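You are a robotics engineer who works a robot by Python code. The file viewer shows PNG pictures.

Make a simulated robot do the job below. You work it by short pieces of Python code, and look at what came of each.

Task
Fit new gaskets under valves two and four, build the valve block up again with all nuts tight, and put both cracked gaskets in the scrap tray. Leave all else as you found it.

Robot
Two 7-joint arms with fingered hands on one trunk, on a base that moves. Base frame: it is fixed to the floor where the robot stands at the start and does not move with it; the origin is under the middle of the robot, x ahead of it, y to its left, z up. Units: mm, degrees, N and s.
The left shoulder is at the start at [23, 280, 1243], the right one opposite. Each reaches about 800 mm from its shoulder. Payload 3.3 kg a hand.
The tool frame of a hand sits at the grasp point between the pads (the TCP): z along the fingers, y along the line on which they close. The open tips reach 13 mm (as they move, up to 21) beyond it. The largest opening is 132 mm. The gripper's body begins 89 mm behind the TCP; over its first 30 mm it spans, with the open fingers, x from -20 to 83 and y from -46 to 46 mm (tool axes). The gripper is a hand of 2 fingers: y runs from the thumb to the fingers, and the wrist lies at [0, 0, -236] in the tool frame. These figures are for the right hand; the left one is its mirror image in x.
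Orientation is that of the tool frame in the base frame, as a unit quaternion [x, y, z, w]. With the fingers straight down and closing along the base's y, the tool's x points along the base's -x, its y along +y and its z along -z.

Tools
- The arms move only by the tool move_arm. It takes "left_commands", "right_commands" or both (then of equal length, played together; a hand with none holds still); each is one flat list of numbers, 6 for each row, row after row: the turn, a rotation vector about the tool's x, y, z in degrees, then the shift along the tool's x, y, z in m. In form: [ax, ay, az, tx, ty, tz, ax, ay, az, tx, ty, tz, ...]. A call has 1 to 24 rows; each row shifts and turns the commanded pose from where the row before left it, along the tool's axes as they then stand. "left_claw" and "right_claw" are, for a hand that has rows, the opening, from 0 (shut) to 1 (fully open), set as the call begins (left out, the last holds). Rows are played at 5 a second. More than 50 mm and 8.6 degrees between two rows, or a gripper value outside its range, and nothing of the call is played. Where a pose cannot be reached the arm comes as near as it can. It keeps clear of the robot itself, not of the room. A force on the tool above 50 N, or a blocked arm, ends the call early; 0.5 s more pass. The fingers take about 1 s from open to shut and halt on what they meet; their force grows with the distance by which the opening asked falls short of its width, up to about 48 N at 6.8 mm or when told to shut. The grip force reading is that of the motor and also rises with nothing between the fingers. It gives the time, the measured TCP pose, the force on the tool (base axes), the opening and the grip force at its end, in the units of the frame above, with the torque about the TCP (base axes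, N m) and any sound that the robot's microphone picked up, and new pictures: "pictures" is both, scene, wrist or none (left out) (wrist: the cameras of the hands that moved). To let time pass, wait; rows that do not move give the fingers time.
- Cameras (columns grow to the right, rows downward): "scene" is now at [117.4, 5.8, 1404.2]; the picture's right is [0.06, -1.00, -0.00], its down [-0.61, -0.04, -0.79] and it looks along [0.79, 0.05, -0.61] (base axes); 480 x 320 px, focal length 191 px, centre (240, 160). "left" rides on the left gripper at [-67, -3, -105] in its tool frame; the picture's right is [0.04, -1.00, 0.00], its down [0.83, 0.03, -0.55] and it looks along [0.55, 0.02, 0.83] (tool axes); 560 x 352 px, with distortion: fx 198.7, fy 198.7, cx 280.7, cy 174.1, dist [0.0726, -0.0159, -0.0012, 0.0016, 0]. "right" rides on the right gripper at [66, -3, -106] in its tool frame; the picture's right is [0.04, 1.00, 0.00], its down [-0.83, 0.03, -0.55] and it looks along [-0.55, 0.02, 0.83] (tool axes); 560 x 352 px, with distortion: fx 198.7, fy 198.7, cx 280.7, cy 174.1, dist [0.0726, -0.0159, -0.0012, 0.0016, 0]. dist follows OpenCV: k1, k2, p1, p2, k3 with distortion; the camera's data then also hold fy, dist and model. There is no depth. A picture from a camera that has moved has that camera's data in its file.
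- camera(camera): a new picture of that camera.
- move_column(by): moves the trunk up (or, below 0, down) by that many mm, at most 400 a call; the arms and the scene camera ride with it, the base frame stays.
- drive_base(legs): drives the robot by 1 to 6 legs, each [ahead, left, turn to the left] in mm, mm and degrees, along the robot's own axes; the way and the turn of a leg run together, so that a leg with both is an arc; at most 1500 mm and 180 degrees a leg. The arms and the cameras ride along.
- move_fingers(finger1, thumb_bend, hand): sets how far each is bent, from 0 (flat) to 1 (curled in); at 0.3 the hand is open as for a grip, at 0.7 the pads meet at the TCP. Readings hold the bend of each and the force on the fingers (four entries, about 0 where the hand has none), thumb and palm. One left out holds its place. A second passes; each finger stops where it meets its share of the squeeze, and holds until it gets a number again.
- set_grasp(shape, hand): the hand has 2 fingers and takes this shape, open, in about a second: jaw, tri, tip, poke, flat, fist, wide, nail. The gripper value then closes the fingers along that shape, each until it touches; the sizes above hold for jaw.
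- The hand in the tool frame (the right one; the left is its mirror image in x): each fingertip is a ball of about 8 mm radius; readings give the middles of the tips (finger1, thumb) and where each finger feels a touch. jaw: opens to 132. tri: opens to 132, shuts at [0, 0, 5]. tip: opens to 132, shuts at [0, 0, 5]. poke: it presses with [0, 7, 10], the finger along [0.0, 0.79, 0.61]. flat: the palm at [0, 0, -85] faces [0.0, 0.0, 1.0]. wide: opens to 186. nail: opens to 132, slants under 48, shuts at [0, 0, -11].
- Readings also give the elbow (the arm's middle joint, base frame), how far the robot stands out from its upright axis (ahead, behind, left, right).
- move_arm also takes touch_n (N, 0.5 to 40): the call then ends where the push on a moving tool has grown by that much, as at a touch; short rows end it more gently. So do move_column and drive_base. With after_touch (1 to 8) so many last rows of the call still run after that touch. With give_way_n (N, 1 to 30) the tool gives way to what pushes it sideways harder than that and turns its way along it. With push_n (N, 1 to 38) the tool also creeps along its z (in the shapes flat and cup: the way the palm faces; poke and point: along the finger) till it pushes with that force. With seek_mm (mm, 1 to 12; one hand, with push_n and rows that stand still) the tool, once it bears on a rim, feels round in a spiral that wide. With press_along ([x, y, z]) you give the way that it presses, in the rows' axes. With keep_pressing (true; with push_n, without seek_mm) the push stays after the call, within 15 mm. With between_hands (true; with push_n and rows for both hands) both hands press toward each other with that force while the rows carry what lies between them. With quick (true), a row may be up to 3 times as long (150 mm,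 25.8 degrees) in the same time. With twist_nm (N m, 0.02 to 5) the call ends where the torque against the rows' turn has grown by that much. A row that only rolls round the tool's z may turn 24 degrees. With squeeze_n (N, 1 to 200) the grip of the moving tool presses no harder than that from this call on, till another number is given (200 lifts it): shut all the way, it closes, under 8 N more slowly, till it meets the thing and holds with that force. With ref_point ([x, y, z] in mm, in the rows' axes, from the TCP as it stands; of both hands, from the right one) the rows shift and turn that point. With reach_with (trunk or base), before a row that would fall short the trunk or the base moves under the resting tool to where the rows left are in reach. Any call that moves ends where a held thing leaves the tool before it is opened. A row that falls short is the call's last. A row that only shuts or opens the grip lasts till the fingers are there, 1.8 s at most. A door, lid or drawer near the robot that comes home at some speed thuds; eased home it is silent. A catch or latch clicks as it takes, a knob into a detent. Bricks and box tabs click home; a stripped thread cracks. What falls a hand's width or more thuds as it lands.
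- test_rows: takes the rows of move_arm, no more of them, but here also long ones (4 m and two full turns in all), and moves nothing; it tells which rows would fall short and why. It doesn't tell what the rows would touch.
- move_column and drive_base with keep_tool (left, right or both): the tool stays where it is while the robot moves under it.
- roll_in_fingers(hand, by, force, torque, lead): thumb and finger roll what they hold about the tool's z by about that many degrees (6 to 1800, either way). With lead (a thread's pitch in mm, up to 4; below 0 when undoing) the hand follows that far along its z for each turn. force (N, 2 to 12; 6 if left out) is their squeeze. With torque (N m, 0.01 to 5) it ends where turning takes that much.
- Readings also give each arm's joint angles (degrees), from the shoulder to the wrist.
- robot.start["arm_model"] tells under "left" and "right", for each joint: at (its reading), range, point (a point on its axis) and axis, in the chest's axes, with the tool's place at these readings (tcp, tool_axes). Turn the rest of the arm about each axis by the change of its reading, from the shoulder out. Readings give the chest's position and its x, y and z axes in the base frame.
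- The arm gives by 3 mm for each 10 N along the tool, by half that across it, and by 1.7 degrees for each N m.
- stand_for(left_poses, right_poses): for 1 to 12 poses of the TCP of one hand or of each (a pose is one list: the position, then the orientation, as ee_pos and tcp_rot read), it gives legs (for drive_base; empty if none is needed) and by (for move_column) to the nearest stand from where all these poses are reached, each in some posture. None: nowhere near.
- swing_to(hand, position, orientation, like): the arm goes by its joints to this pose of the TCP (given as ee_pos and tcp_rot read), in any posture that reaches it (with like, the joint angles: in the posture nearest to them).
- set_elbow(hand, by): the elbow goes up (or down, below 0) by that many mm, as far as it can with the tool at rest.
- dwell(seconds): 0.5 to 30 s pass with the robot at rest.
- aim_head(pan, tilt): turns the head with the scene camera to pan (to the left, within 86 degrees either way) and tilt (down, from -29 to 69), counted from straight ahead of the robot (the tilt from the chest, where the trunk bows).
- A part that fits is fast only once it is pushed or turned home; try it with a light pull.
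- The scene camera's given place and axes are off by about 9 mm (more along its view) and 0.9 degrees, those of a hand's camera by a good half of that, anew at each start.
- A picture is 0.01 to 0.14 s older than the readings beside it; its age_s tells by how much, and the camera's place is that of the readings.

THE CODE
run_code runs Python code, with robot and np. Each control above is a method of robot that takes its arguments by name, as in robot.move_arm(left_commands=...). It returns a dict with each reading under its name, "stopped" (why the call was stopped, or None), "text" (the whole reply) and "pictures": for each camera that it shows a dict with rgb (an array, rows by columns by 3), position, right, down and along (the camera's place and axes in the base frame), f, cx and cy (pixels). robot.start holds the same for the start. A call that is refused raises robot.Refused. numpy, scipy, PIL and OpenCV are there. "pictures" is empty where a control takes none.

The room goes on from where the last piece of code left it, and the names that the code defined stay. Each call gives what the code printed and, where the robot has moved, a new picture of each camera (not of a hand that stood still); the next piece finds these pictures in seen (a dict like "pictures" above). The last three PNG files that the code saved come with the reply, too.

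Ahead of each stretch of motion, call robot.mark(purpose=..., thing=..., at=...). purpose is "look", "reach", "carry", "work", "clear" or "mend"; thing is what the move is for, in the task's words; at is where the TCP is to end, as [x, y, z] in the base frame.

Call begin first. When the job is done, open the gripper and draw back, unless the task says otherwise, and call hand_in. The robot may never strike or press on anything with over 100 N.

Request:
begin()

```text
The code runs in /workdir/runs/start0.
t: 0.0
left_ee_pos: [471.5, 218.0, 1173.9]
left_tcp_rot: [0.001, 1.0, 0.0, 0.0]
left_contact_force: [0.1, 0.1, 0.0]
left_moment: [-0.01, -0.02, -0.02]
left_finger_gap: 132.0
left_finger_force: 0.0
left_shape: jaw
left_bend: [0.3, 0.3]
left_finger forces: [0.1, 0.0, 0.0, 0.1, 0.0, 0.0]
left_fingertips: [[0.1, 74.7, 4.9], [-0.3, -74.5, 4.6]]
left_joint angles: [137.3, -0.6, -145.5, 58.6, -73.6, 66.3, -135.5]
left_elbow: [240.3, 260.4, 1439.3]
right_ee_pos: [441.6, -164.8, 1132.4]
right_tcp_rot: [0.0, 1.0, 0.0, 0.001]
right_contact_force: [0.8, 0.2, 0.1]
right_moment: [-0.01, 0.0, 0.01]
right_finger_gap: 131.8
right_finger_force: 0.2
right_shape: jaw
right_bend: [0.3, 0.3]
right_finger forces: [0.0, 0.0, 0.0, 0.0, 0.0, 0.0]
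right_fingertips: [[-0.3, 73.6, 5.1], [-0.4, -73.9, 4.8]]
right_joint angles: [130.0, 5.2, -118.3, 69.3, -83.8, 44.3, 56.6]
right_elbow: [257.2, -282.2, 1416.4]
trunk travel left (down, up): [-524.0, 237.0]
robot x, y, heading: [0.7, -1.7, -0.1]
stands out: [562.0, 280.0, 342.0, 355.0]
chest position: [9.6, -0.2, 1242.6]
chest axes: [[0.9998, 0.0, -0.0191], [0.0, 1.0, -0.0001], [0.0191, 0.0001, 0.9998]]
head pan, tilt: [3.4, 37.2]
at 0 s; pictures: scene, right, left
```

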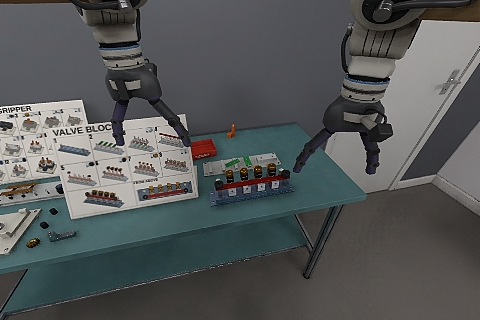

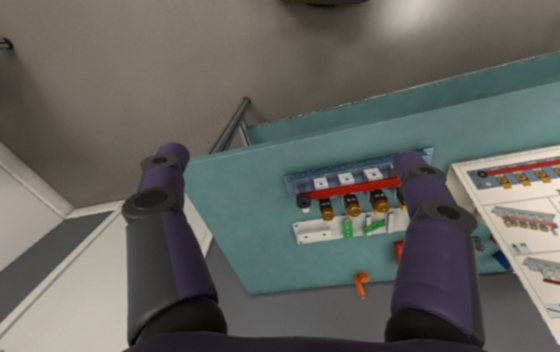

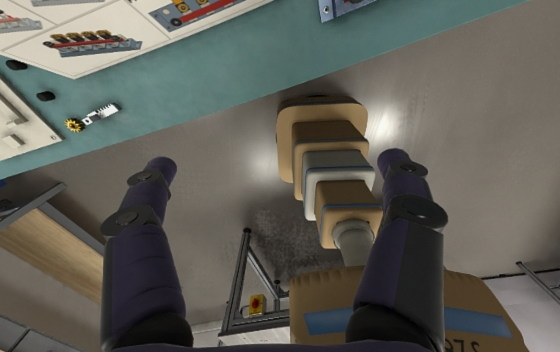

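```python
import numpy as np, cv2, os
from PIL import Image
print(os.getcwd())
print(robot.start.keys())
for k,v in robot.start['pictures'].items():
    print(k, {a:(b if a!='rgb' else b.shape) for a,b in v.items()})
def save(img,name,box=None,s=3):
    im=Image.fromarray(img)
    if box: im=im.crop(box)
    im=im.resize((int(im.width*s),int(im.height*s)),Image.LANCZOS)
    im.save(name)
P=robot.start['pictures']
save(P['scene']['rgb'],'a.png',(0,90,330,270),4)
save(P['scene']['rgb'],'b.png',(180,110,320,220),9)
save(P['right']['rgb'],'c.png',(260,130,560,320),5)
print(robot.start['arm_model'])
```

```text
/workdir/runs/start0
dict_keys(['stopped', 'text', 't', 'left_ee_pos', 'left_tcp_rot', 'left_contact_force', 'left_moment', 'left_finger_gap', 'left_finger_force', 'left_shape', 'left_bend', 'left_finger forces', 'left_fingertips', 'left_joint angles', 'left_elbow', 'right_ee_pos', 'right_tcp_rot', 'right_contact_force', 'right_moment', 'right_finger_gap', 'right_finger_force', 'right_shape', 'right_bend', 'right_finger forces', 'right_fingertips', 'right_joint angles', 'right_elbow', 'trunk travel left (down, up)', 'robot x, y, heading', 'stands out', 'chest position', 'chest axes', 'head pan, tilt', 'pictures', 'arm_model'])
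scene {'position': array([ 117.4,    5.8, 1404.2]), 'right': array([ 5.950e-02, -9.982e-01, -2.000e-04]), 'down': array([-0.6072, -0.036 , -0.7937]), 'along': array([ 0.7923,  0.0473, -0.6083]), 'f': 191.3, 'cx': 240.0, 'cy': 160.0, 'age_s': 0.019, 'rgb': (320, 480, 3)}
right {'position': array([ 377. , -167.8, 1238.5]), 'right': array([-0.0415,  0.9992,  0.0013]), 'down': array([0.8323, 0.0339, 0.5534]), 'along': array([ 0.5528,  0.0241, -0.833 ]), 'f': 198.7, 'cx': 280.7, 'cy': 174.1, 'fy': 198.7, 'dist': array([ 0.0726, -0.0159, -0.0012,  0.0016,  0.    ]), 'model': 'radial', 'age_s': 0.038, 'rgb': (352, 560, 3)}
left {'position': array([ 538. ,  216.2, 1279.4]), 'right': array([-4.150e-02, -9.991e-01, -4.000e-04]), 'down': array([-0.8328,  0.0343,  0.5526]), 'along': array([-0.5521,  0.0232, -0.8335]), 'f': 198.7, 'cx': 280.7, 'cy': 174.1, 'fy': 198.7, 'dist': array([ 0.0726, -0.0159, -0.0012,  0.0016,  0.    ]), 'model': 'radial', 'age_s': 0.027, 'rgb': (352, 560, 3)}
{'left': {'at': [137.34, -0.63, -145.51, 58.58, -73.65, 66.34, -135.51], 'range': [[-66.0, 170.0], [-23.0, 147.0], [-147.0, 147.0], [2.0, 144.0], [-84.0, 84.0], [-115.0, 115.0], [-172.0, 172.0]], 'point': [[14.7, 214.1, 0.9], [14.7, 280.1, 0.9], [73.6, 279.2, 65.4], [228.2, 260.9, 200.0], [407.3, 172.1, 207.6], [453.4, 218.4, 180.3], [454.6, 218.4, 125.3]], 'axis': [[0.0, -1.0, -0.0001], [-0.7383, 0.0, 0.6745], [-0.6745, 0.0111, -0.7382], [0.4242, 0.8242, -0.3752], [-0.2606, -0.2857, -0.9222], [-0.7127, 0.7013, -0.0159], [-0.0227, -0.0004, 0.9997]], 'slides': [False, False, False, False, False, False, False], 'tcp': [458.8, 218.5, -56.0], 'tool_axes': [[-0.9997, 0.0007, -0.0227], [0.0007, 1.0, 0.0004], [0.0227, 0.0004, -0.9997]]}, 'right': {'at': [129.99, 5.19, -118.32, 69.31, -83.8, 44.27, 56.6], 'range':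 [[-66.0, 170.0], [-23.0, 147.0], [-147.0, 147.0], [2.0, 144.0], [-84.0, 84.0], [-115.0, 115.0], [-172.0, 172.0]], 'point': [[14.7, -214.2, 0.9], [14.7, -280.3, 0.9], [81.1, -288.2, 57.1], [246.5, -281.8, 179.4], [384.1, -136.9, 187.0], [426.5, -164.1, 137.3], [427.8, -164.1, 82.3]], 'axis': [[0.0, -1.0, -0.0001], [0.646, 0.0, -0.7634], [0.7602, -0.0905, 0.6433], [-0.5359, 0.4724, 0.6998], [0.5815, -0.3944, 0.7116], [0.5507, 0.8346, 0.0126], [0.023, -0.0001, -0.9997]], 'slides': [False, False, False, False, False, False, False], 'tcp': [431.9, -164.2, -99.0], 'tool_axes': [[-0.9997, 0.0003, -0.023], [0.0003, 1.0, 0.0], [0.023, -0.0001, -0.9997]]}}
at 0 s; pictures: a.png, b.png, c.png
```

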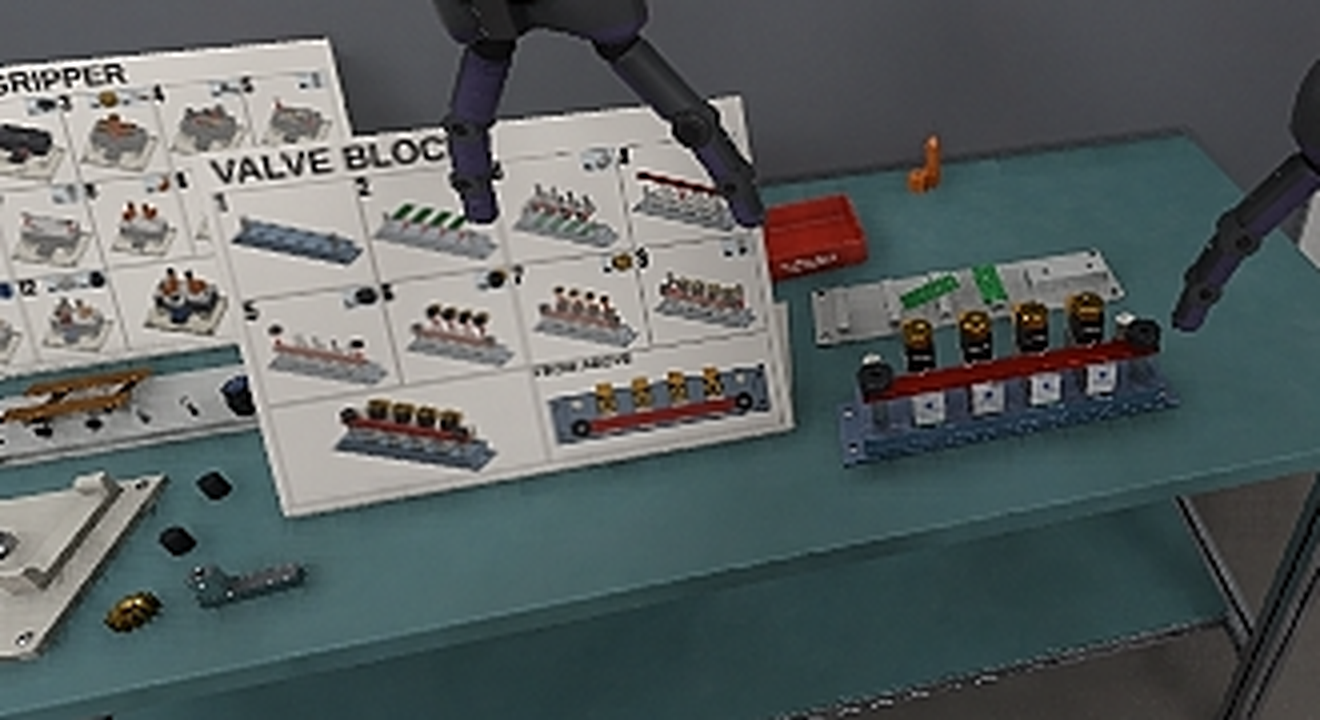

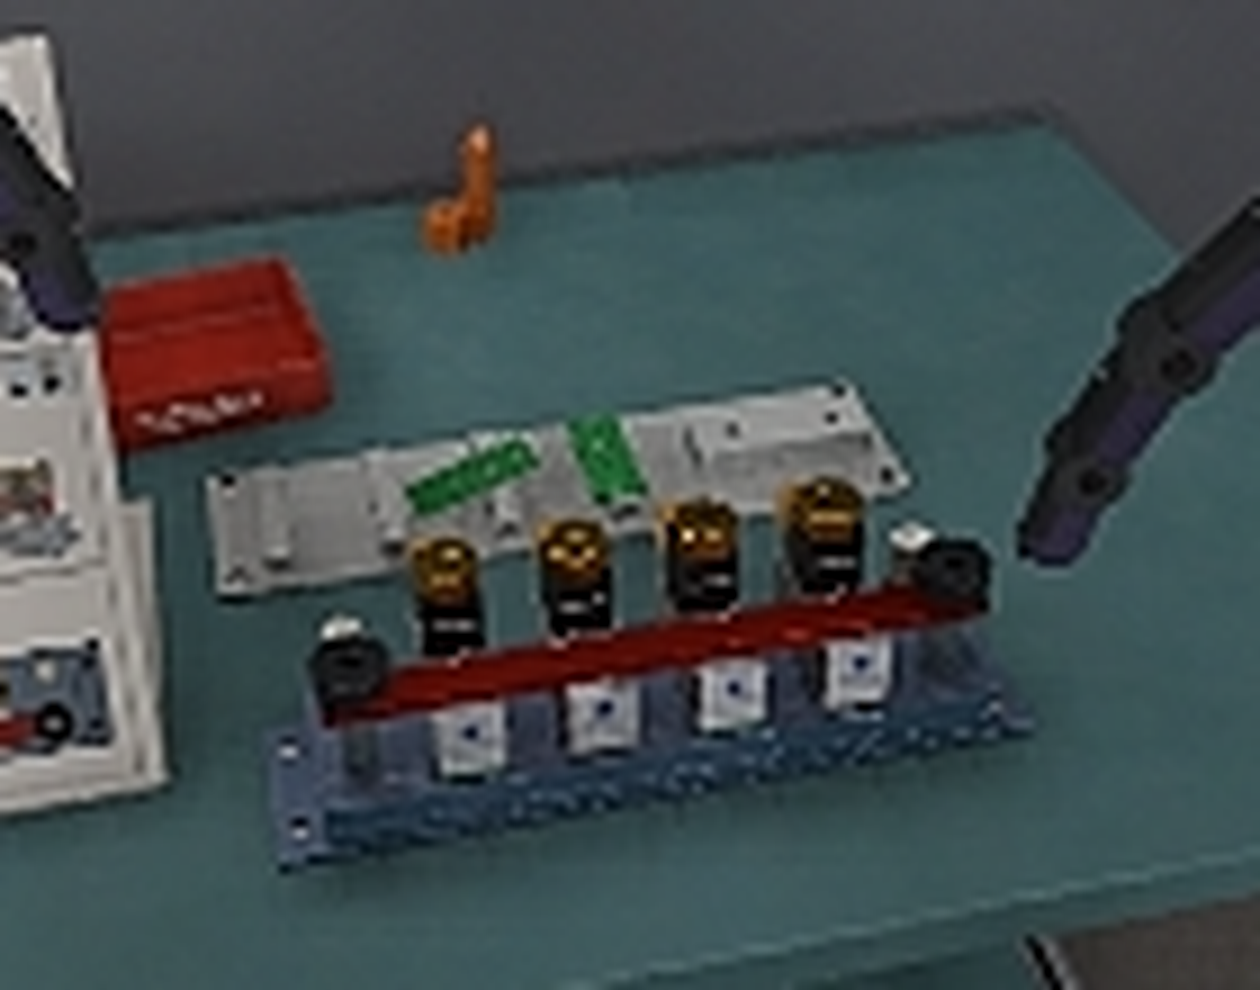

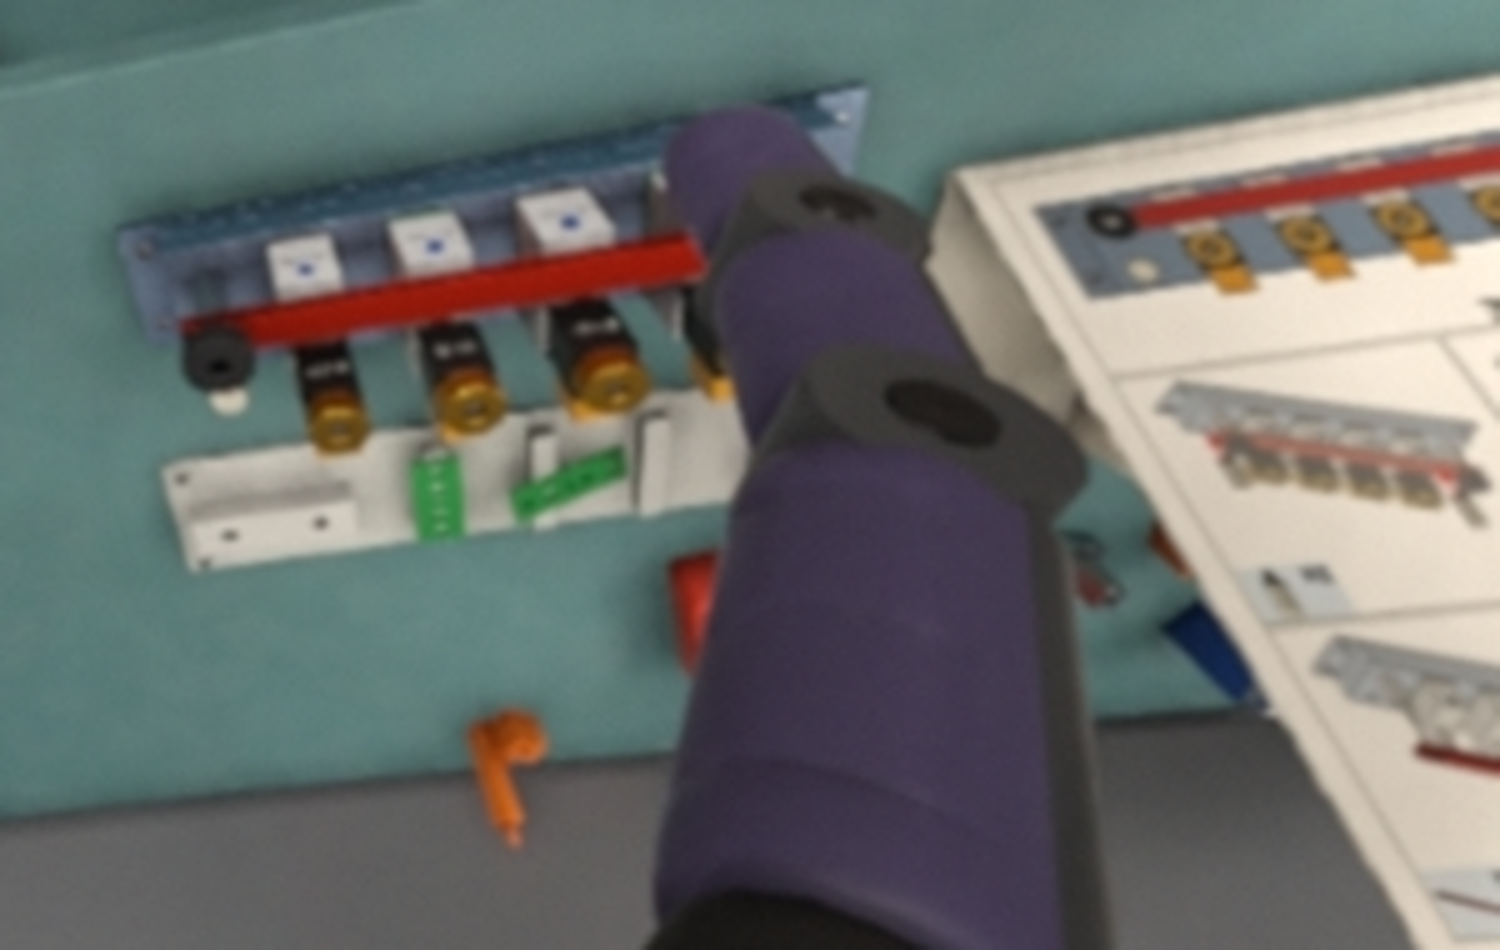

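```python
from scipy.spatial.transform import Rotation as Rot
np.set_printoptions(precision=1,suppress=True,linewidth=160)
def camR(p): 
    R=np.array([p['right'],p['down'],p['along']],float)
    U,S,Vt=np.linalg.svd(R); return U@Vt
def Kd(p):
    K=np.array([[p['f'],0,p['cx']],[0,p.get('fy',p['f']),p['cy']],[0,0,1.]])
    return K,np.array(p.get('dist',np.zeros(5)),float)
def ray(p,u,v):
    K,d=Kd(p)
    x=cv2.undistortPointsIter(np.array([[[u,v]]],float),K,d,None,None,(cv2.TERM_CRITERIA_COUNT|cv2.TERM_CRITERIA_EPS,50,1e-9))[0,0]
    r=camR(p).T@np.array([x[0],x[1],1.]); return np.array(p['position'],float),r/np.linalg.norm(r)
def onz(p,u,v,z):
    o,r=ray(p,u,v); return o+r*(z-o[2])/r[2]
def proj(p,X):
    X=np.atleast_2d(np.array(X,float)); K,d=Kd(p)
    Xc=(X-np.array(p['position']))@camR(p).T
    return cv2.projectPoints(Xc,np.zeros(3),np.zeros(3),K,d)[0][:,0]
def tri(obs):
    A=np.zeros((3,3));b=np.zeros(3);rs=[]
    for p,u,v in obs:
        o,r=ray(p,u,v);M=np.eye(3)-np.outer(r,r);A+=M;b+=M@o;rs.append((o,M))
    X=np.linalg.solve(A,b)
    return X,[round(float(np.linalg.norm(M@(X-o))),1) for o,M in rs]
def avgcam(name,n=8):
    ims=[]
    for i in range(n):
        p=robot.camera(camera=name)['pictures'][name]; ims.append(p['rgb'].astype(float))
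    p=dict(p); p['rgb']=np.clip(np.mean(ims,0),0,255).astype(np.uint8); return p
def zoom(p,name,box,s=6,grid=10,gamma=1.0,pts=None):
    img=p['rgb'] if isinstance(p,dict) else p
    x0,y0,x1,y1=box
    c=img[y0:y1,x0:x1]
    c=cv2.resize(c,None,fx=s,fy=s,interpolation=cv2.INTER_CUBIC)
    if gamma!=1: c=(255*(c/255.)**gamma).astype(np.uint8)
    c=np.ascontiguousarray(c)
    if grid:
        for x in range((x0//grid+1)*grid,x1,grid):
            X=int((x-x0+.5)*s); cv2.line(c,(X,0),(X,8),(255,255,0),1); cv2.putText(c,str(x),(X-12,20),0,.38,(255,255,0),1)
        for y in range((y0//grid+1)*grid,y1,grid):
            Y=int((y-y0+.5)*s); cv2.line(c,(0,Y),(8,Y),(255,255,0),1); cv2.putText(c,str(y),(10,Y+4),0,.38,(255,255,0),1)
    if pts is not None:
        for u,v in pts:
            cv2.drawMarker(c,(int((u-x0+.5)*s),int((v-y0+.5)*s)),(255,0,255),cv2.MARKER_CROSS,9,1)
    Image.fromarray(c).save(name)
S0=avgcam('scene');R0=avgcam('right');L0=avgcam('left')
def sb(x,y): return (180+x/9-.5,110+y/9-.5)
def rc(x,y): return (260+x/5-.5,130+y/5-.5)
pairs={'nutR':((950,565),(218,362)),'brass4':((823,500),(340,432)),'brass3':((700,525),(472,405)),'brass2':((574,545),(612,385)),'trayBR':((838,388),(205,565)),'trayFR':((890,476),(182,478)),'plateFR':((1035,725),(118,232)),'plateFL':((280,868),(868,88)),'orange':((480,128),(515,842)),'dot4':((858,662),(306,268))}
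for k,(a,b) in pairs.items():
    print(k,tri([(S0,*sb(*a)),(R0,*rc(*b))]))
zoom(S0,'a.png',(40,110,205,225),8)
zoom(L0,'b.png',(0,0,280,140),5)
zoom(R0,'c.png',(440,140,560,330),6)
```

```text
nutR (array([ 609.6, -117.7,  977.9]), [2.8, 2.8])
brass4 (array([636.9, -71.7, 983.6]), [3.7, 3.7])
brass3 (array([628.1, -24.6, 976.4]), [3.5, 3.5])
brass2 (array([619.3,  23.8, 971.9]), [3.0, 3.0])
trayBR (array([808.7, -97.6, 912.9]), [6.5, 6.5])
trayFR (array([ 737.5, -115.5,  917.4]), [4.6, 4.6])
plateFR (array([ 592. , -154.5,  918.5]), [1.4, 1.4])
plateFL (array([541. , 133.8, 876.1]), [2.0, 2.0])
orange (array([1003.2,   96.3,  947.1]), [8.2, 8.2])
dot4 (array([589.4, -85. , 946.6]), [1.9, 1.9])
at 0 s; pictures: a.png, b.png, c.png
```

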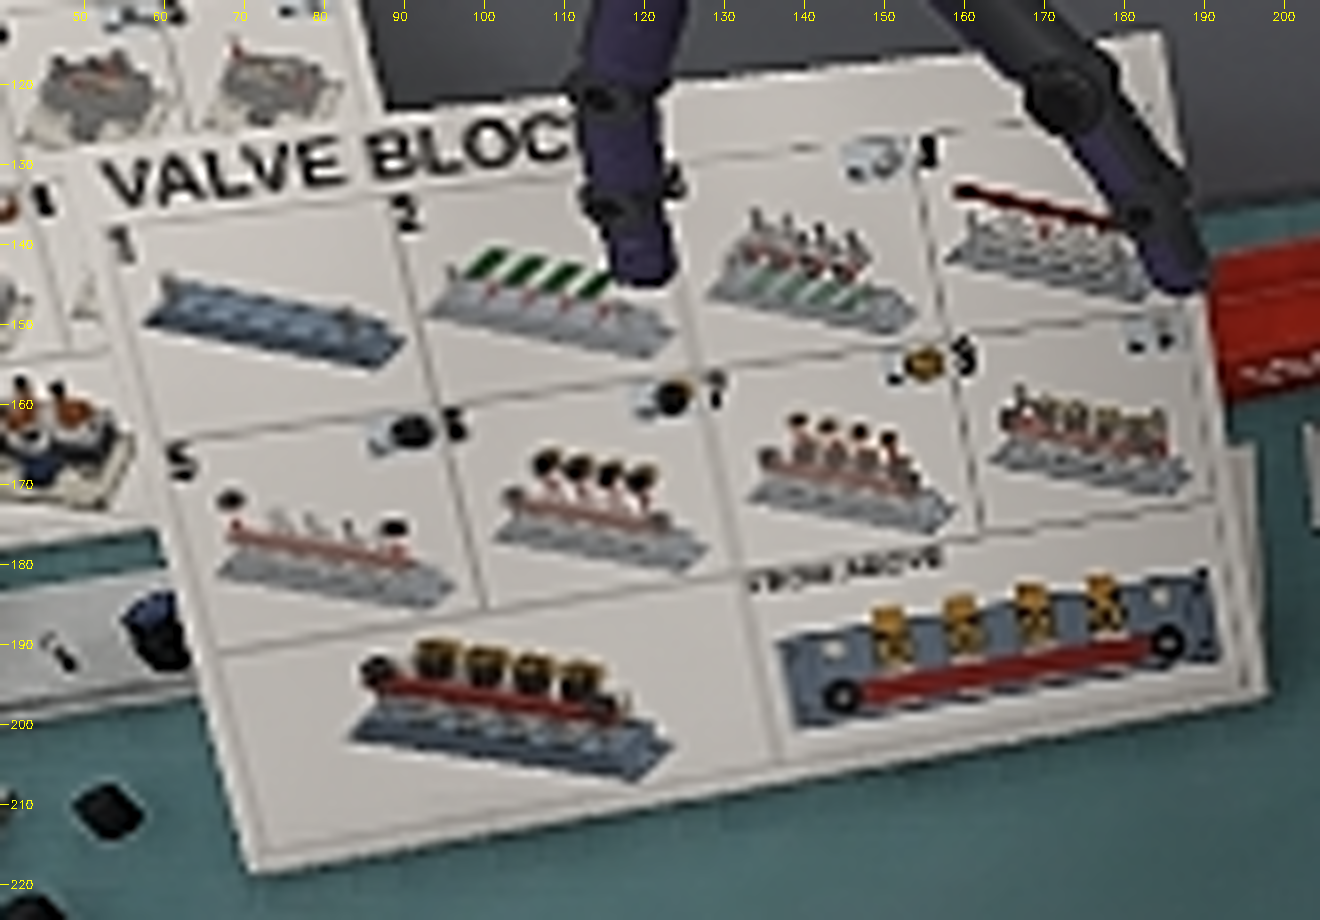

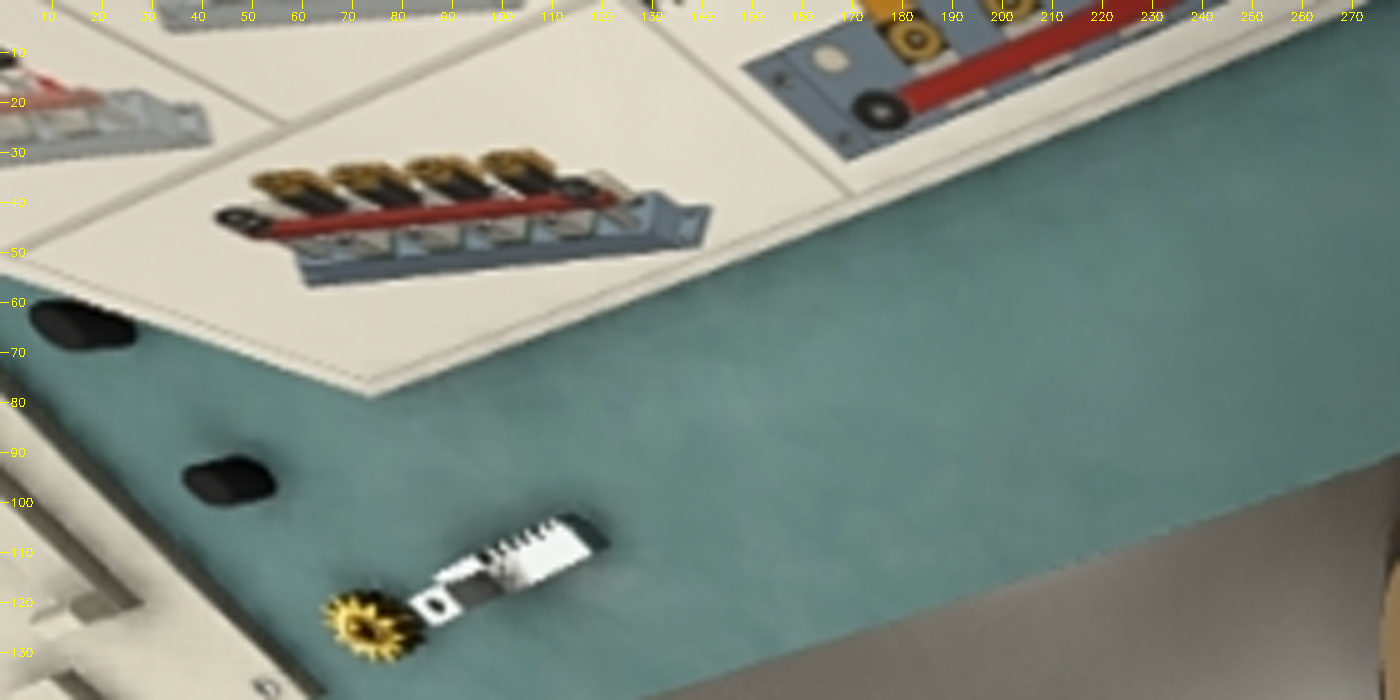

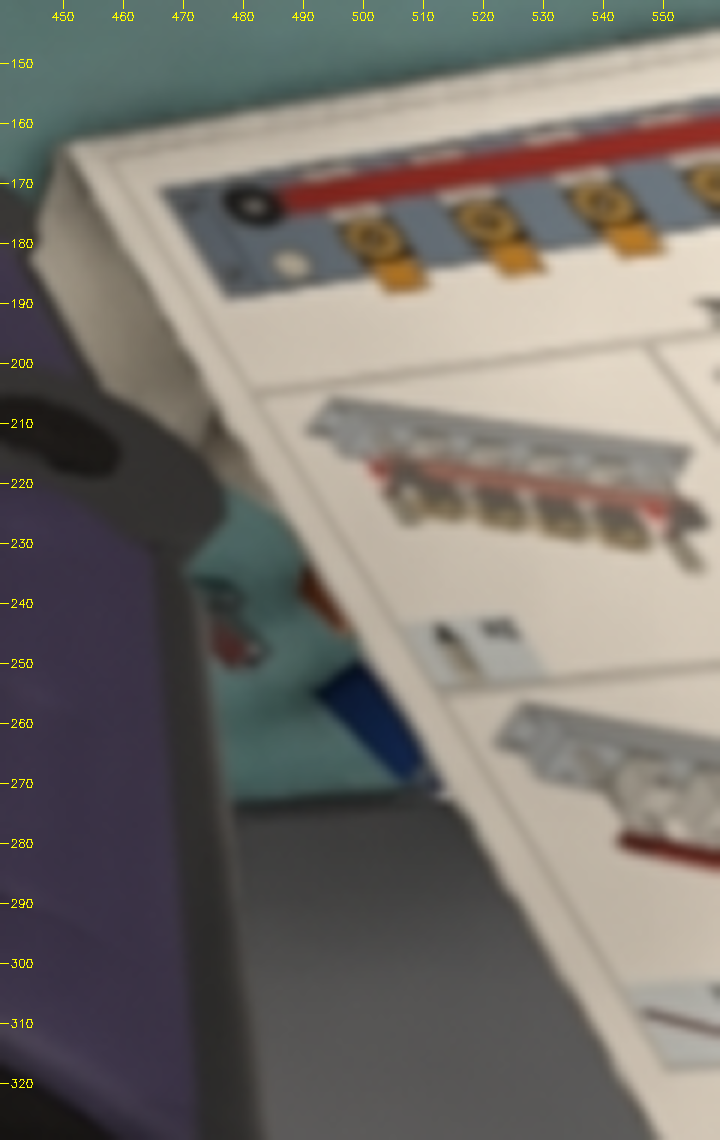

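```python
zoom(S0,'a.png',(190,110,380,230),7)
zoom(L0,'b.png',(280,0,560,140),5)
zoom(R0,'c.png',(170,100,450,320),5)
for z in (870,885,900):
    print(z)
    for n,(u,v) in {'eL':(0,268),'eR':(366,195),'bR':(298,123),'sheetFL':(71,218),'sheetFR':(198,196),'tray':(203,152),'g1':(232,163),'g2':(247,161),'plFL':(211,206),'plFR':(295,190)}.items():
        print('  ',n,onz(S0,u,v,z))
print(tri([(S0,71,218.3),(L0,74,79)]), tri([(S0,197.8,196),(R0,450,163.5)]))
print(tri([(S0,33,242.5),(L0,73,125)]))
```

```text
870
   eL [307.  652.9 870. ]
   eR [ 628.  -431.4  870. ]
   bR [1207.1 -285.9  870. ]
   sheetFL [467.1 583.7 870. ]
   sheetFR [586.3 188.9 870. ]
   tray [866.3 230.5 870. ]
   g1 [788.9  82.  870. ]
   g2 [807.6  15.1 870. ]
   plFL [543.4 132.8 870. ]
   plFR [ 638. -173.  870.]
885
   eL [301.7 634.7 885. ]
   eR [ 613.7 -419.1  885. ]
   bR [1176.5 -277.7  885. ]
   sheetFL [457.3 567.5 885. ]
   sheetFR [573.1 183.8 885. ]
   tray [845.3 224.2 885. ]
   g1 [770.1  79.8 885. ]
   g2 [788.2  14.8 885. ]
   plFL [531.4 129.2 885. ]
   plFR [ 623.4 -168.   885. ]
900
   eL [296.4 616.6 900. ]
   eR [ 599.3 -406.8  900. ]
   bR [1145.9 -269.5  900. ]
   sheetFL [447.5 551.3 900. ]
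   sheetFR [559.9 178.6 900. ]
   tray [824.3 217.9 900. ]
   g1 [751.2  77.7 900. ]
   g2 [768.8  14.5 900. ]
   plFL [519.5 125.7 900. ]
   plFR [ 608.8 -163.   900. ]
(array([483.2, 612.6, 844.2]), [1.2, 1.2]) (array([580. , 187.1, 875.2]), [1.3, 1.3])
(array([394.6, 670.2, 840.8]), [3.4, 3.4])
at 0 s; pictures: a.png, b.png, c.png
```

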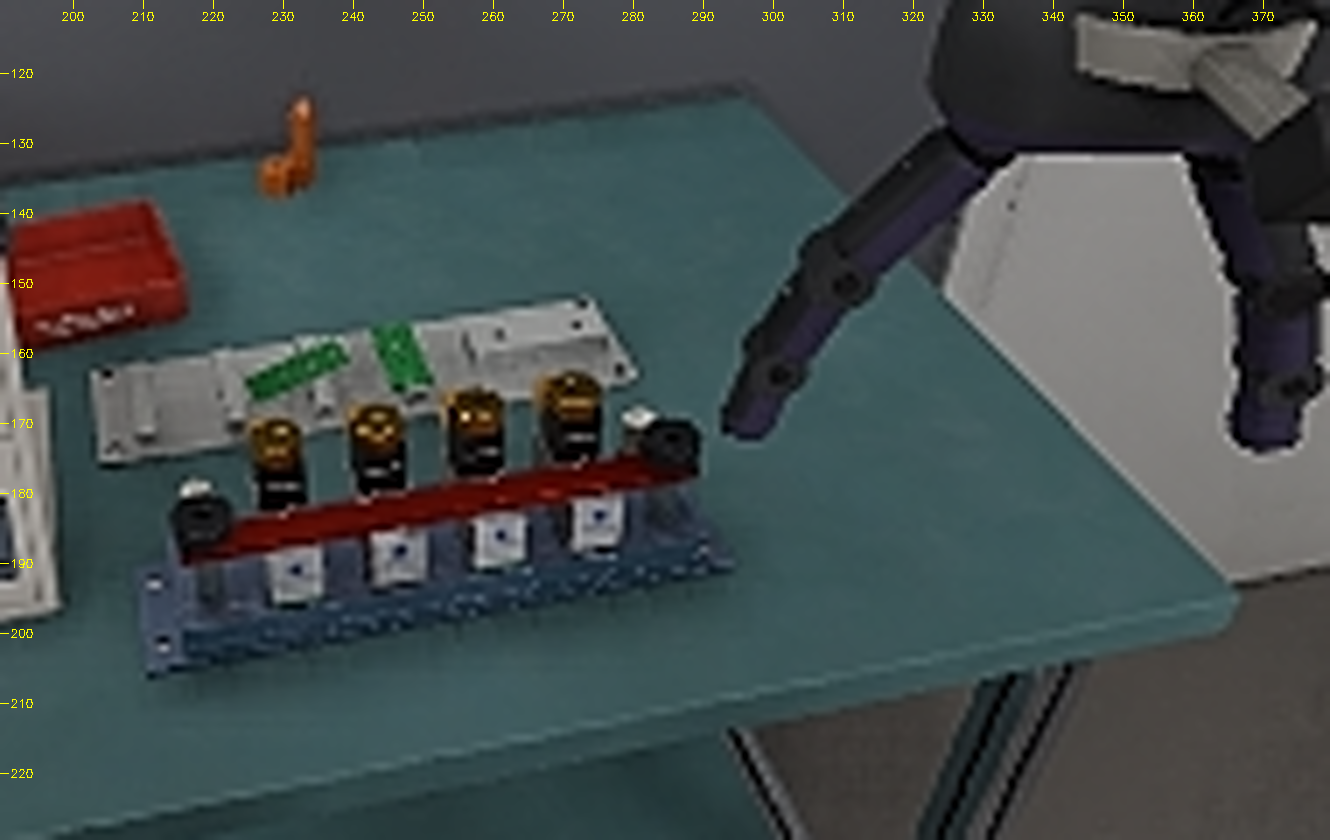

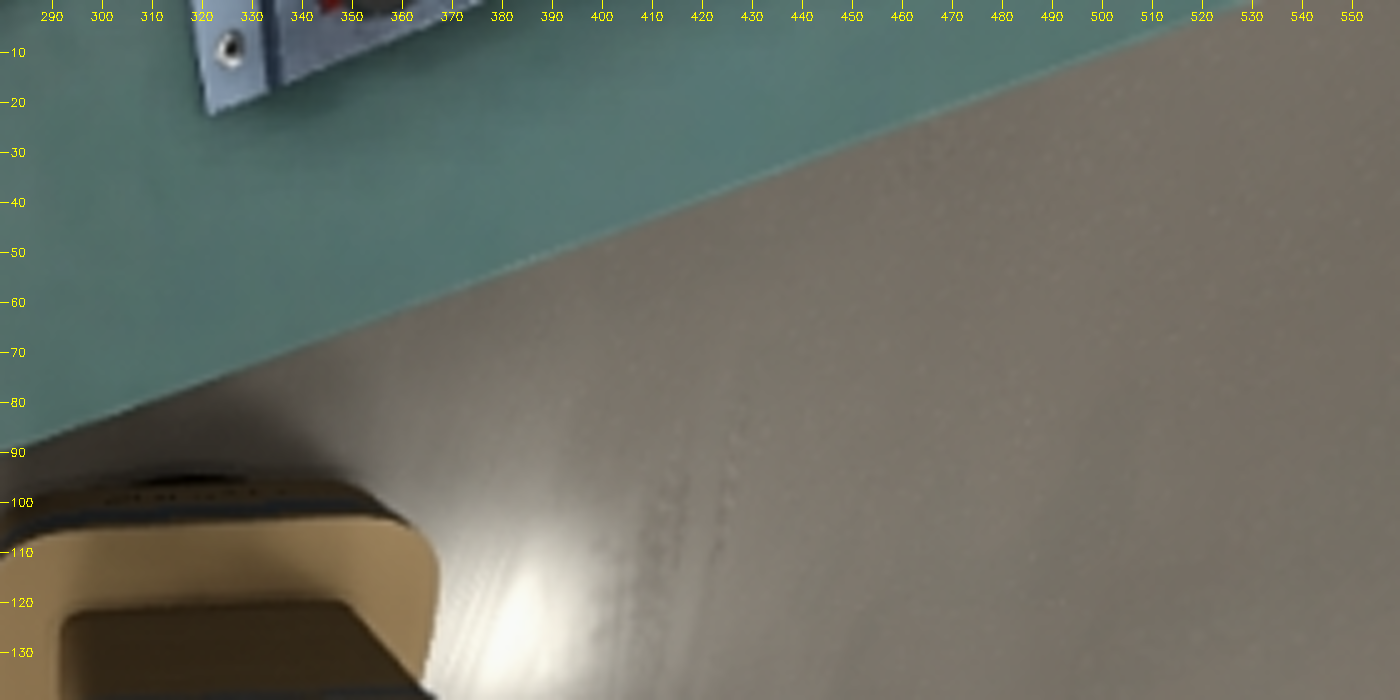

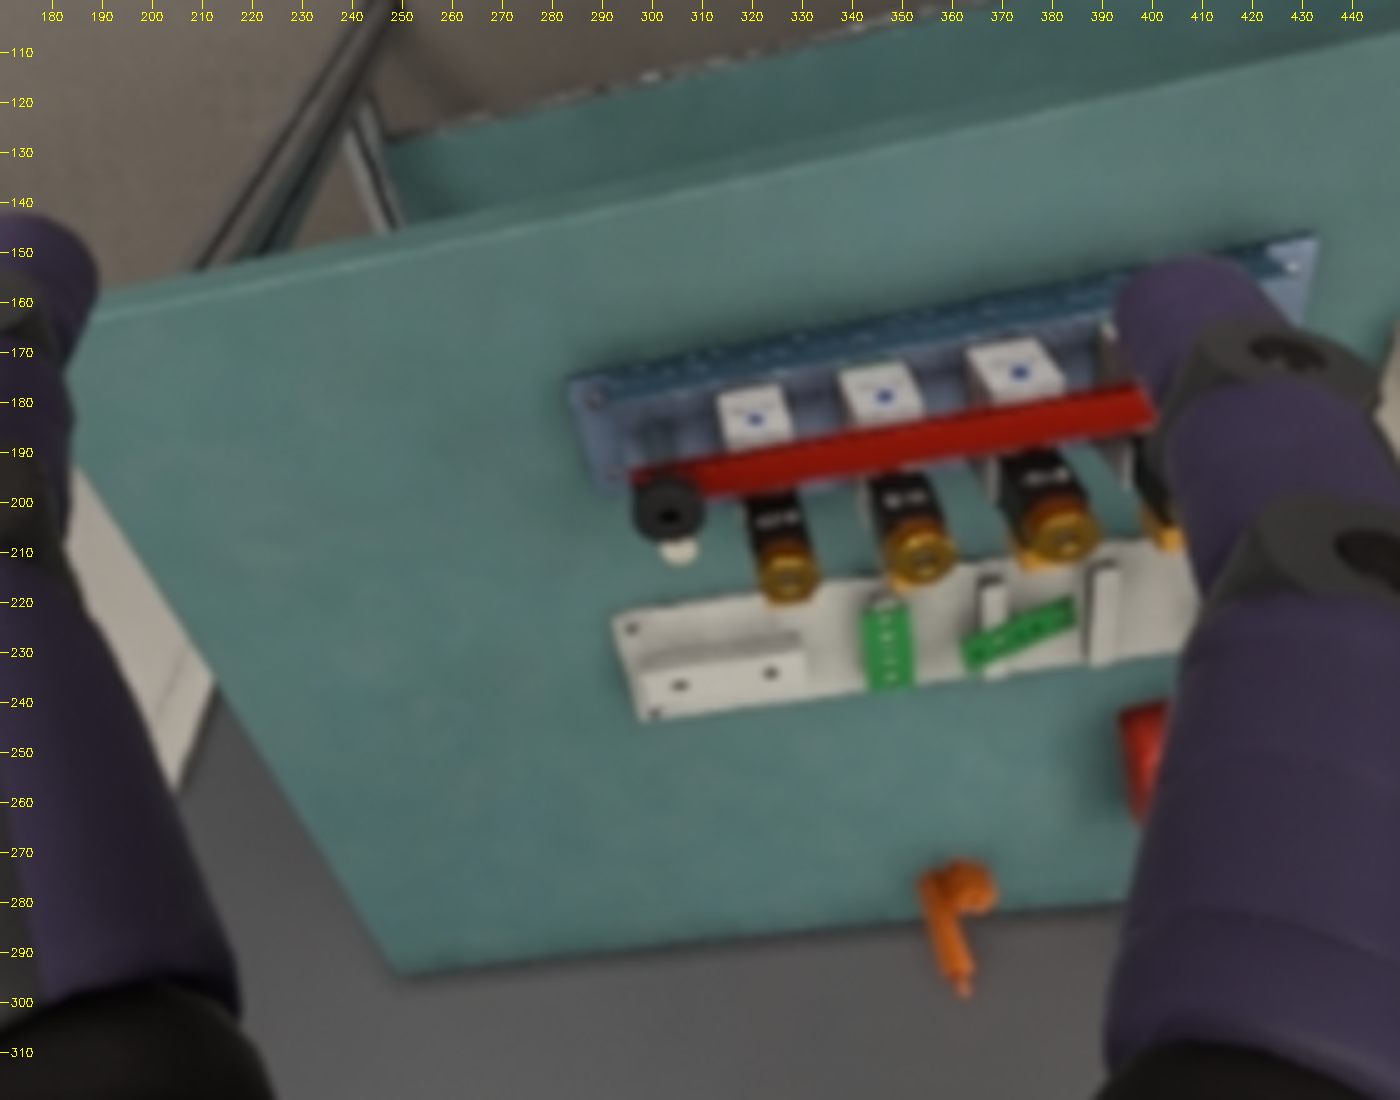

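```python
zoom(S0,'a.png',(200,190,380,320),7,gamma=.7)
zoom(L0,'b.png',(200,70,480,352),4)
th=np.radians(16.5); n_=np.array([np.cos(th),np.sin(th),0]); t_=np.array([-np.sin(th),np.cos(th),0])
def nt(X): X=np.array(X); return np.array([X@n_,X@t_,X[2]])
print('leg foot',nt(onz(S0,307,277,0)))
print('shelf corner',tri([(S0,306,244),(R0,247,127)]))
print('shelf corner',nt(tri([(S0,306,244),(R0,247,127)])[0]))
for z in (150,200,250,300,350): print(z,onz(L0,320,97,z),onz(L0,320,103,z),onz(L0,367,115,z),onz(L0,277,115,z))
print('sheet top',[nt(onz(S0,185,114,z)) for z in (1000,1050,1100)])
for nm,X in {'nutL':onz(S0,218,183.5,950),'nutR':onz(S0,285,173,950),'g1':onz(S0,232,163,880),'g2':onz(S0,247,161,880),'tray':onz(S0,203,148,880)}.items(): print(nm,X,nt(X))
def downq(yaw):
    return (Rot.from_euler('z',yaw,degrees=True)*Rot.from_quat([0,1,0,0])).as_quat()
q=list(downq(16.5))
poses=[list(onz(S0,218,183.5,950))+q,list(onz(S0,285,173,950))+q,list(onz(S0,232,163,880))+q,list(onz(S0,247,161,880))+q]
print(robot.stand_for(right_poses=poses))
print(robot.stand_for(right_poses=poses+[list(onz(S0,203,148,880)+[0,0,40])+q]))
```

```text
leg foot [ 539.7 -588.1    0. ]
shelf corner (array([ 667.3, -298.9,  452.5]), [9.2, 9.2])
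shelf corner [ 554.9 -476.1  452.5]
150 [276.6  16.8 150. ] [245.8  14.5 150. ] [ 166.4 -251.3  150. ] [191.9 252.1 150. ]
200 [288.2  25.7 200. ] [258.7  23.4 200. ] [ 182.9 -230.6  200. ] [207.2 250.5 200. ]
250 [299.8  34.5 250. ] [271.7  32.3 250. ] [ 199.3 -209.9  250. ] [222.6 249.  250. ]
300 [311.4  43.3 300. ] [284.6  41.3 300. ] [ 215.8 -189.2  300. ] [237.9 247.4 300. ]
350 [322.9  52.1 350. ] [297.6  50.2 350. ] [ 232.2 -168.5  350. ] [253.2 245.8 350. ]
sheet top [array([1063.9,   37.3, 1000. ]), array([ 946.5,   29.3, 1050. ]), array([ 829. ,   21.2, 1100. ])]
nutL [574.9 107.3 950. ] [581.7 -60.4 950. ]
nutR [ 642.1 -124.5  950. ] [ 580.3 -301.7  950. ]
g1 [776.4  80.5 880. ] [ 767.3 -143.3  880. ]
g2 [794.7  14.9 880. ] [ 766.2 -211.4  880. ]
tray [886.  233.6 880. ] [915.9 -27.7 880. ]
{'stopped': None, 'text': 'legs: [[300.0, 150.0, 0.0], [0.0, 0.0, 15.0]]\nby: 0.0', 'legs': [[300.0, 150.0, 0.0], [0.0, 0.0, 15.0]], 'by': 0.0, 'pictures': {}}
{'stopped': None, 'text': 'legs: [[300.0, 225.0, 0.0], [0.0, 0.0, 60.0]]\nby: 200.0', 'legs': [[300.0, 225.0, 0.0], [0.0, 0.0, 60.0]], 'by': 200.0, 'pictures': {}}
at 0 s; pictures: scene, a.png, b.png
```

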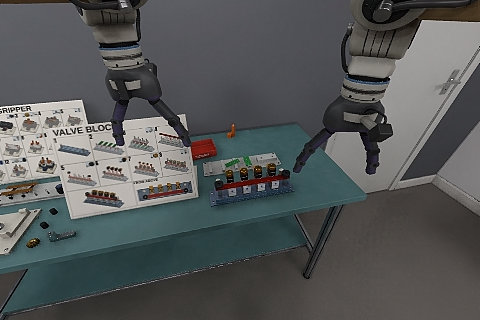

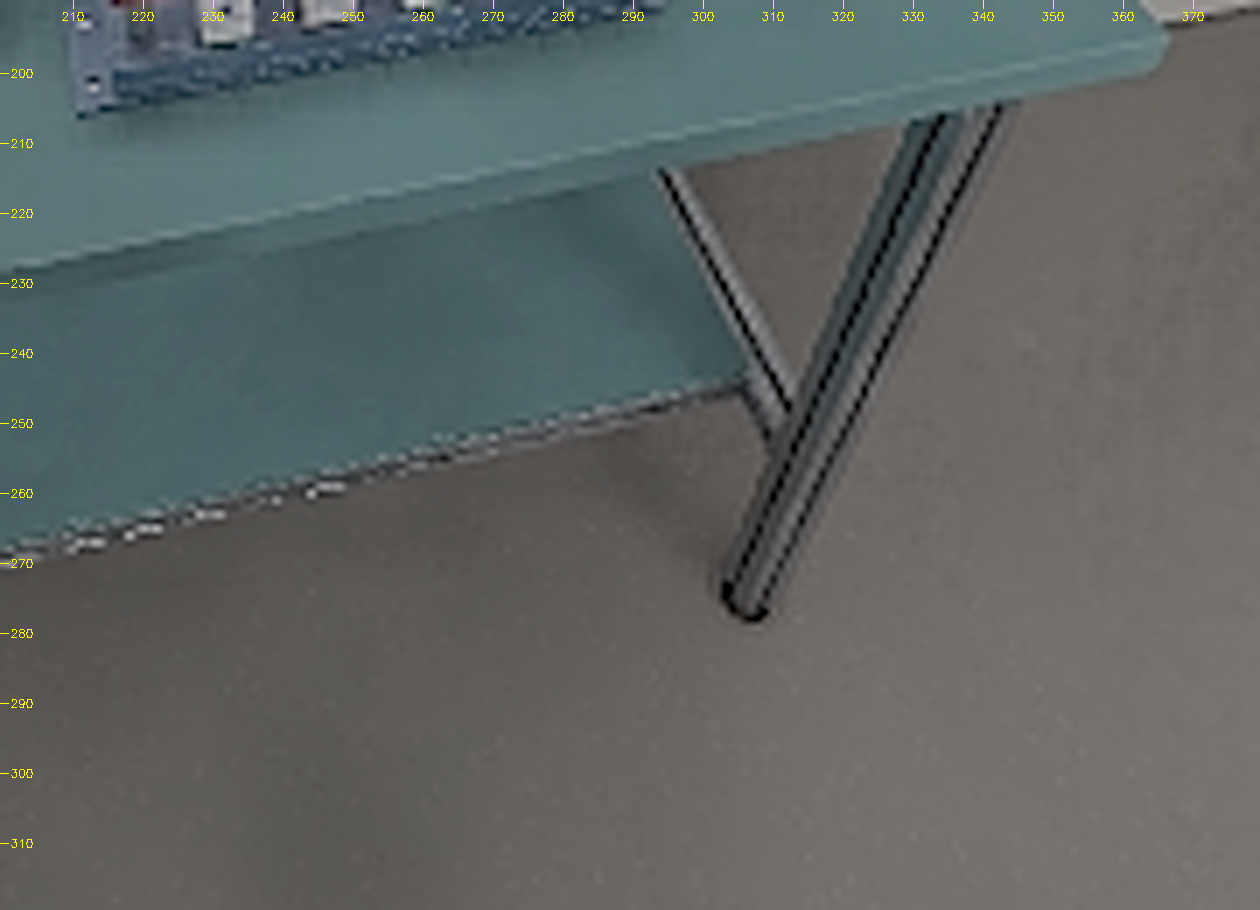

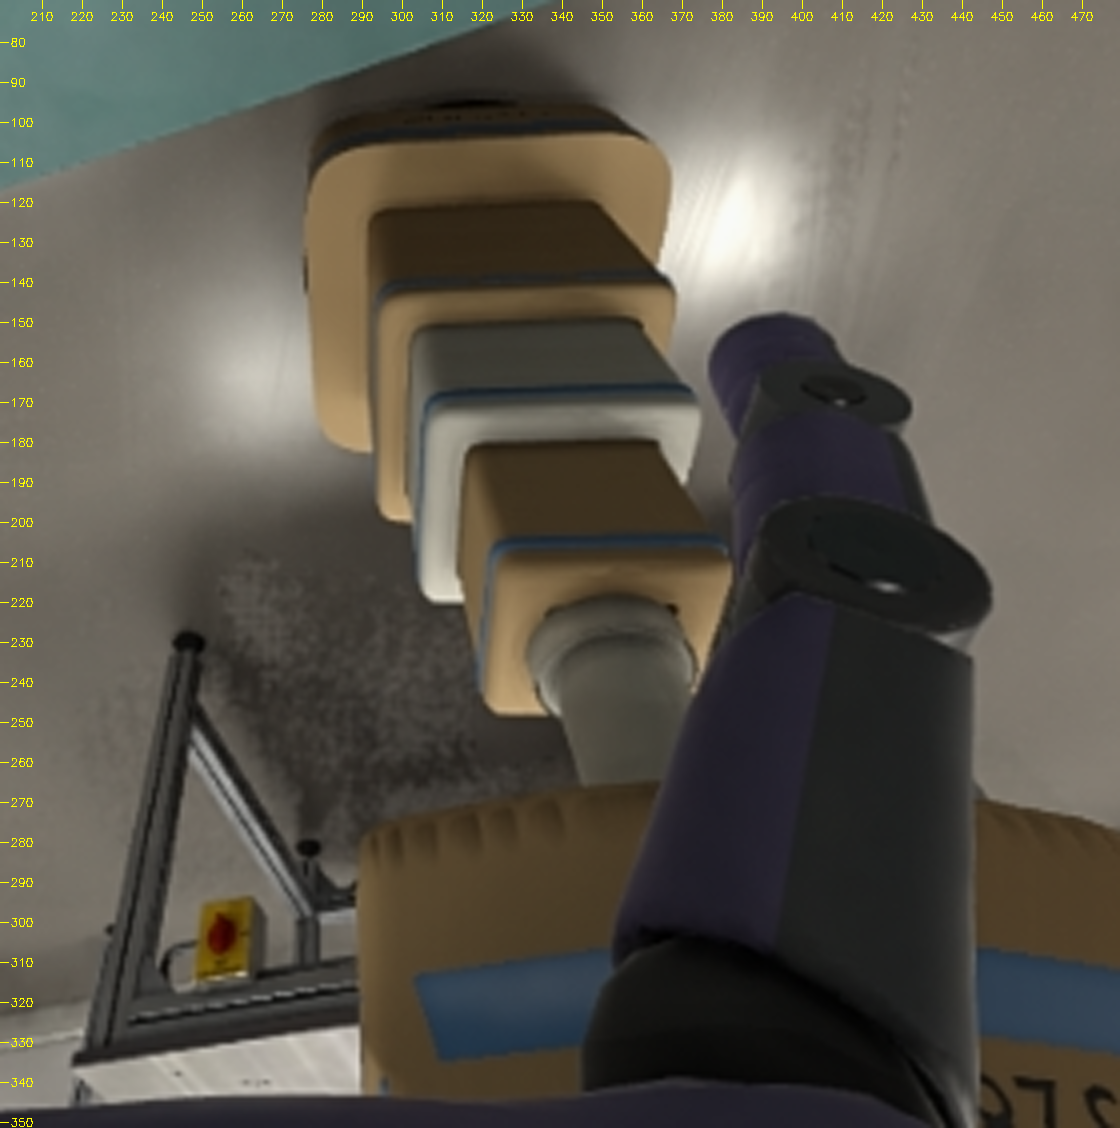

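```python
from scipy.optimize import least_squares
for z in (200,250,300,350): print('shelf',z,nt(onz(S0,306,244,z)),nt(onz(S0,200,269,z)), nt(onz(R0,247,127,z)))
for z in (500,600,700,800,900): print('col',z,onz(L0,320,121,z)[0].round(),onz(L0,335,140,z)[0].round(),onz(L0,340,167,z)[0].round(),onz(L0,350,204,z)[0].round())
AM=robot.start['arm_model']
def fk(hand,q,pts=False):
    m=AM[hand];R=np.eye(3);t=np.zeros(3);P=[]
    for i in range(7):
        a=np.array(m['axis'][i]);a=a/np.linalg.norm(a);p=np.array(m['point'][i])
        P.append(R@p+t)
        Ri=Rot.from_rotvec(a*np.radians(q[i]-m['at'][i])).as_matrix()
        t=R@(p-Ri@p)+t;R=R@Ri
    X=R@np.array(m['tcp'])+t;RR=R@np.array(m['tool_axes']).T
    return (X,RR,P) if pts else (X,RR)
def ik(hand,X,R,q0=None,w=0.02):
    m=AM[hand];lo,hi=np.array(m['range']).T
    q0=np.array(m['at'] if q0 is None else q0,float);q0=np.clip(q0,lo+1,hi-1)
    def f(q):
        x,r=fk(hand,q)
        return np.r_[x-X,300*Rot.from_matrix(R.T@r).as_rotvec(),w*(q-q0)]
    s=least_squares(f,q0,bounds=(lo+.5,hi-.5),max_nfev=60)
    return s.x,np.linalg.norm(s.fun[:6])
def Rdown(yaw,tilt=0):
    return (Rot.from_euler('z',yaw,degrees=True)*Rot.from_euler('y',-tilt,degrees=True)*Rot.from_quat([0,1,0,0])).as_matrix()
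# reach map for right arm, chest frame
for dz in (-380,-300,-220):
    print('dz',dz)
    for fx in (250,300,350,400,450,500,550):
        print(fx,[int(ik('right',np.array([fx,y,dz]),Rdown(0))[1]) for y in (100,50,0,-50,-100,-150,-200,-280)])
```

```text
shelf 200 [ 661.4 -600.5  200. ] [662.6  88.7 200. ] [ 643.1 -536.9  200. ]
shelf 250 [ 638.7 -576.8  250. ] [639.8  83.9 250. ] [ 627.3 -524.   250. ]
shelf 300 [ 616. -553.  300.] [617.  79. 300.] [ 611.4 -511.   300. ]
shelf 350 [ 593.3 -529.2  350. ] [594.3  74.2 350. ] [ 595.5 -498.1  350. ]
col 500 268.0 184.0 49.0 -178.0
col 600 302.0 229.0 112.0 -86.0
col 700 337.0 275.0 175.0 5.0
col 800 372.0 320.0 237.0 97.0
col 900 406.0 366.0 300.0 189.0
dz -380
250 [31, 0, 0, 0, 0, 0, 0, 0]
300 [32, 0, 0, 0, 0, 0, 0, 0]
350 [41, 8, 0, 0, 0, 0, 0, 0]
400 [55, 24, 0, 0, 0, 0, 0, 0]
450 [73, 45, 17, 0, 0, 0, 0, 0]
500 [95, 67, 40, 17, 3, 0, 0, 0]
550 [118, 90, 67, 49, 36, 26, 19, 15]
dz -300
250 [30, 0, 0, 0, 0, 0, 0, 0]
300 [30, 0, 0, 0, 0, 0, 0, 0]
350 [37, 4, 0, 0, 0, 0, 0, 0]
400 [50, 19, 0, 0, 0, 0, 0, 0]
450 [68, 39, 11, 0, 0, 0, 0, 0]
500 [88, 60, 32, 10, 0, 0, 0, 0]
550 [110, 82, 59, 42, 30, 20, 14, 10]
dz -220
250 [25, 0, 0, 0, 0, 0, 0, 0]
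300 [28, 0, 0, 0, 0, 0, 0, 0]
350 [36, 4, 0, 0, 0, 0, 0, 0]
400 [50, 19, 0, 0, 0, 0, 0, 0]
450 [67, 38, 10, 0, 0, 0, 0, 0]
500 [87, 58, 31, 11, 0, 0, 0, 0]
550 [107, 80, 58, 43, 32, 23, 18, 16]
at 0 s; pictures: none, as the robot has not moved
```

```python
for z in (1000,1040,1080,1120):
    a=onz(S0,45.5,129.5,z);b=onz(S0,185,113.5,z);print(z,nt(a),nt(b),np.linalg.norm(a-b).round())
print(np.linalg.norm(onz(S0,71,218.3,865)-onz(S0,197.8,196,865)))
# right edge of sheet from right cam plane
o,r1=ray(R0,450,163.5);_,r2=ray(R0,549,329);nn=np.cross(r1,r2)
o2,r=ray(S0,185,113.5);s=((o-o2)@nn)/(r@nn);print(nt(o2+s*r))
for z in (1000,1040,1080): print('sheet2',nt(onz(S0,82,100,z)))
```

```text
1000 [1035.7  634.2 1000. ] [1070.2   37.3 1000. ] 598.0
1040 [ 944.5  568.7 1040. ] [ 975.6   30.8 1040. ] 539.0
1080 [ 853.3  503.2 1080. ] [ 881.    24.4 1080. ] 480.0
1120 [ 762.2  437.7 1120. ] [ 786.4   18.  1120. ] 420.0
415.02441945326217
[ 766.1   16.6 1128.6]
sheet2 [1403.8  626.7 1000. ]
sheet2 [1276.2  561.9 1040. ]
sheet2 [1148.6  497.1 1080. ]
at 0 s; pictures: none, as the robot has not moved
```

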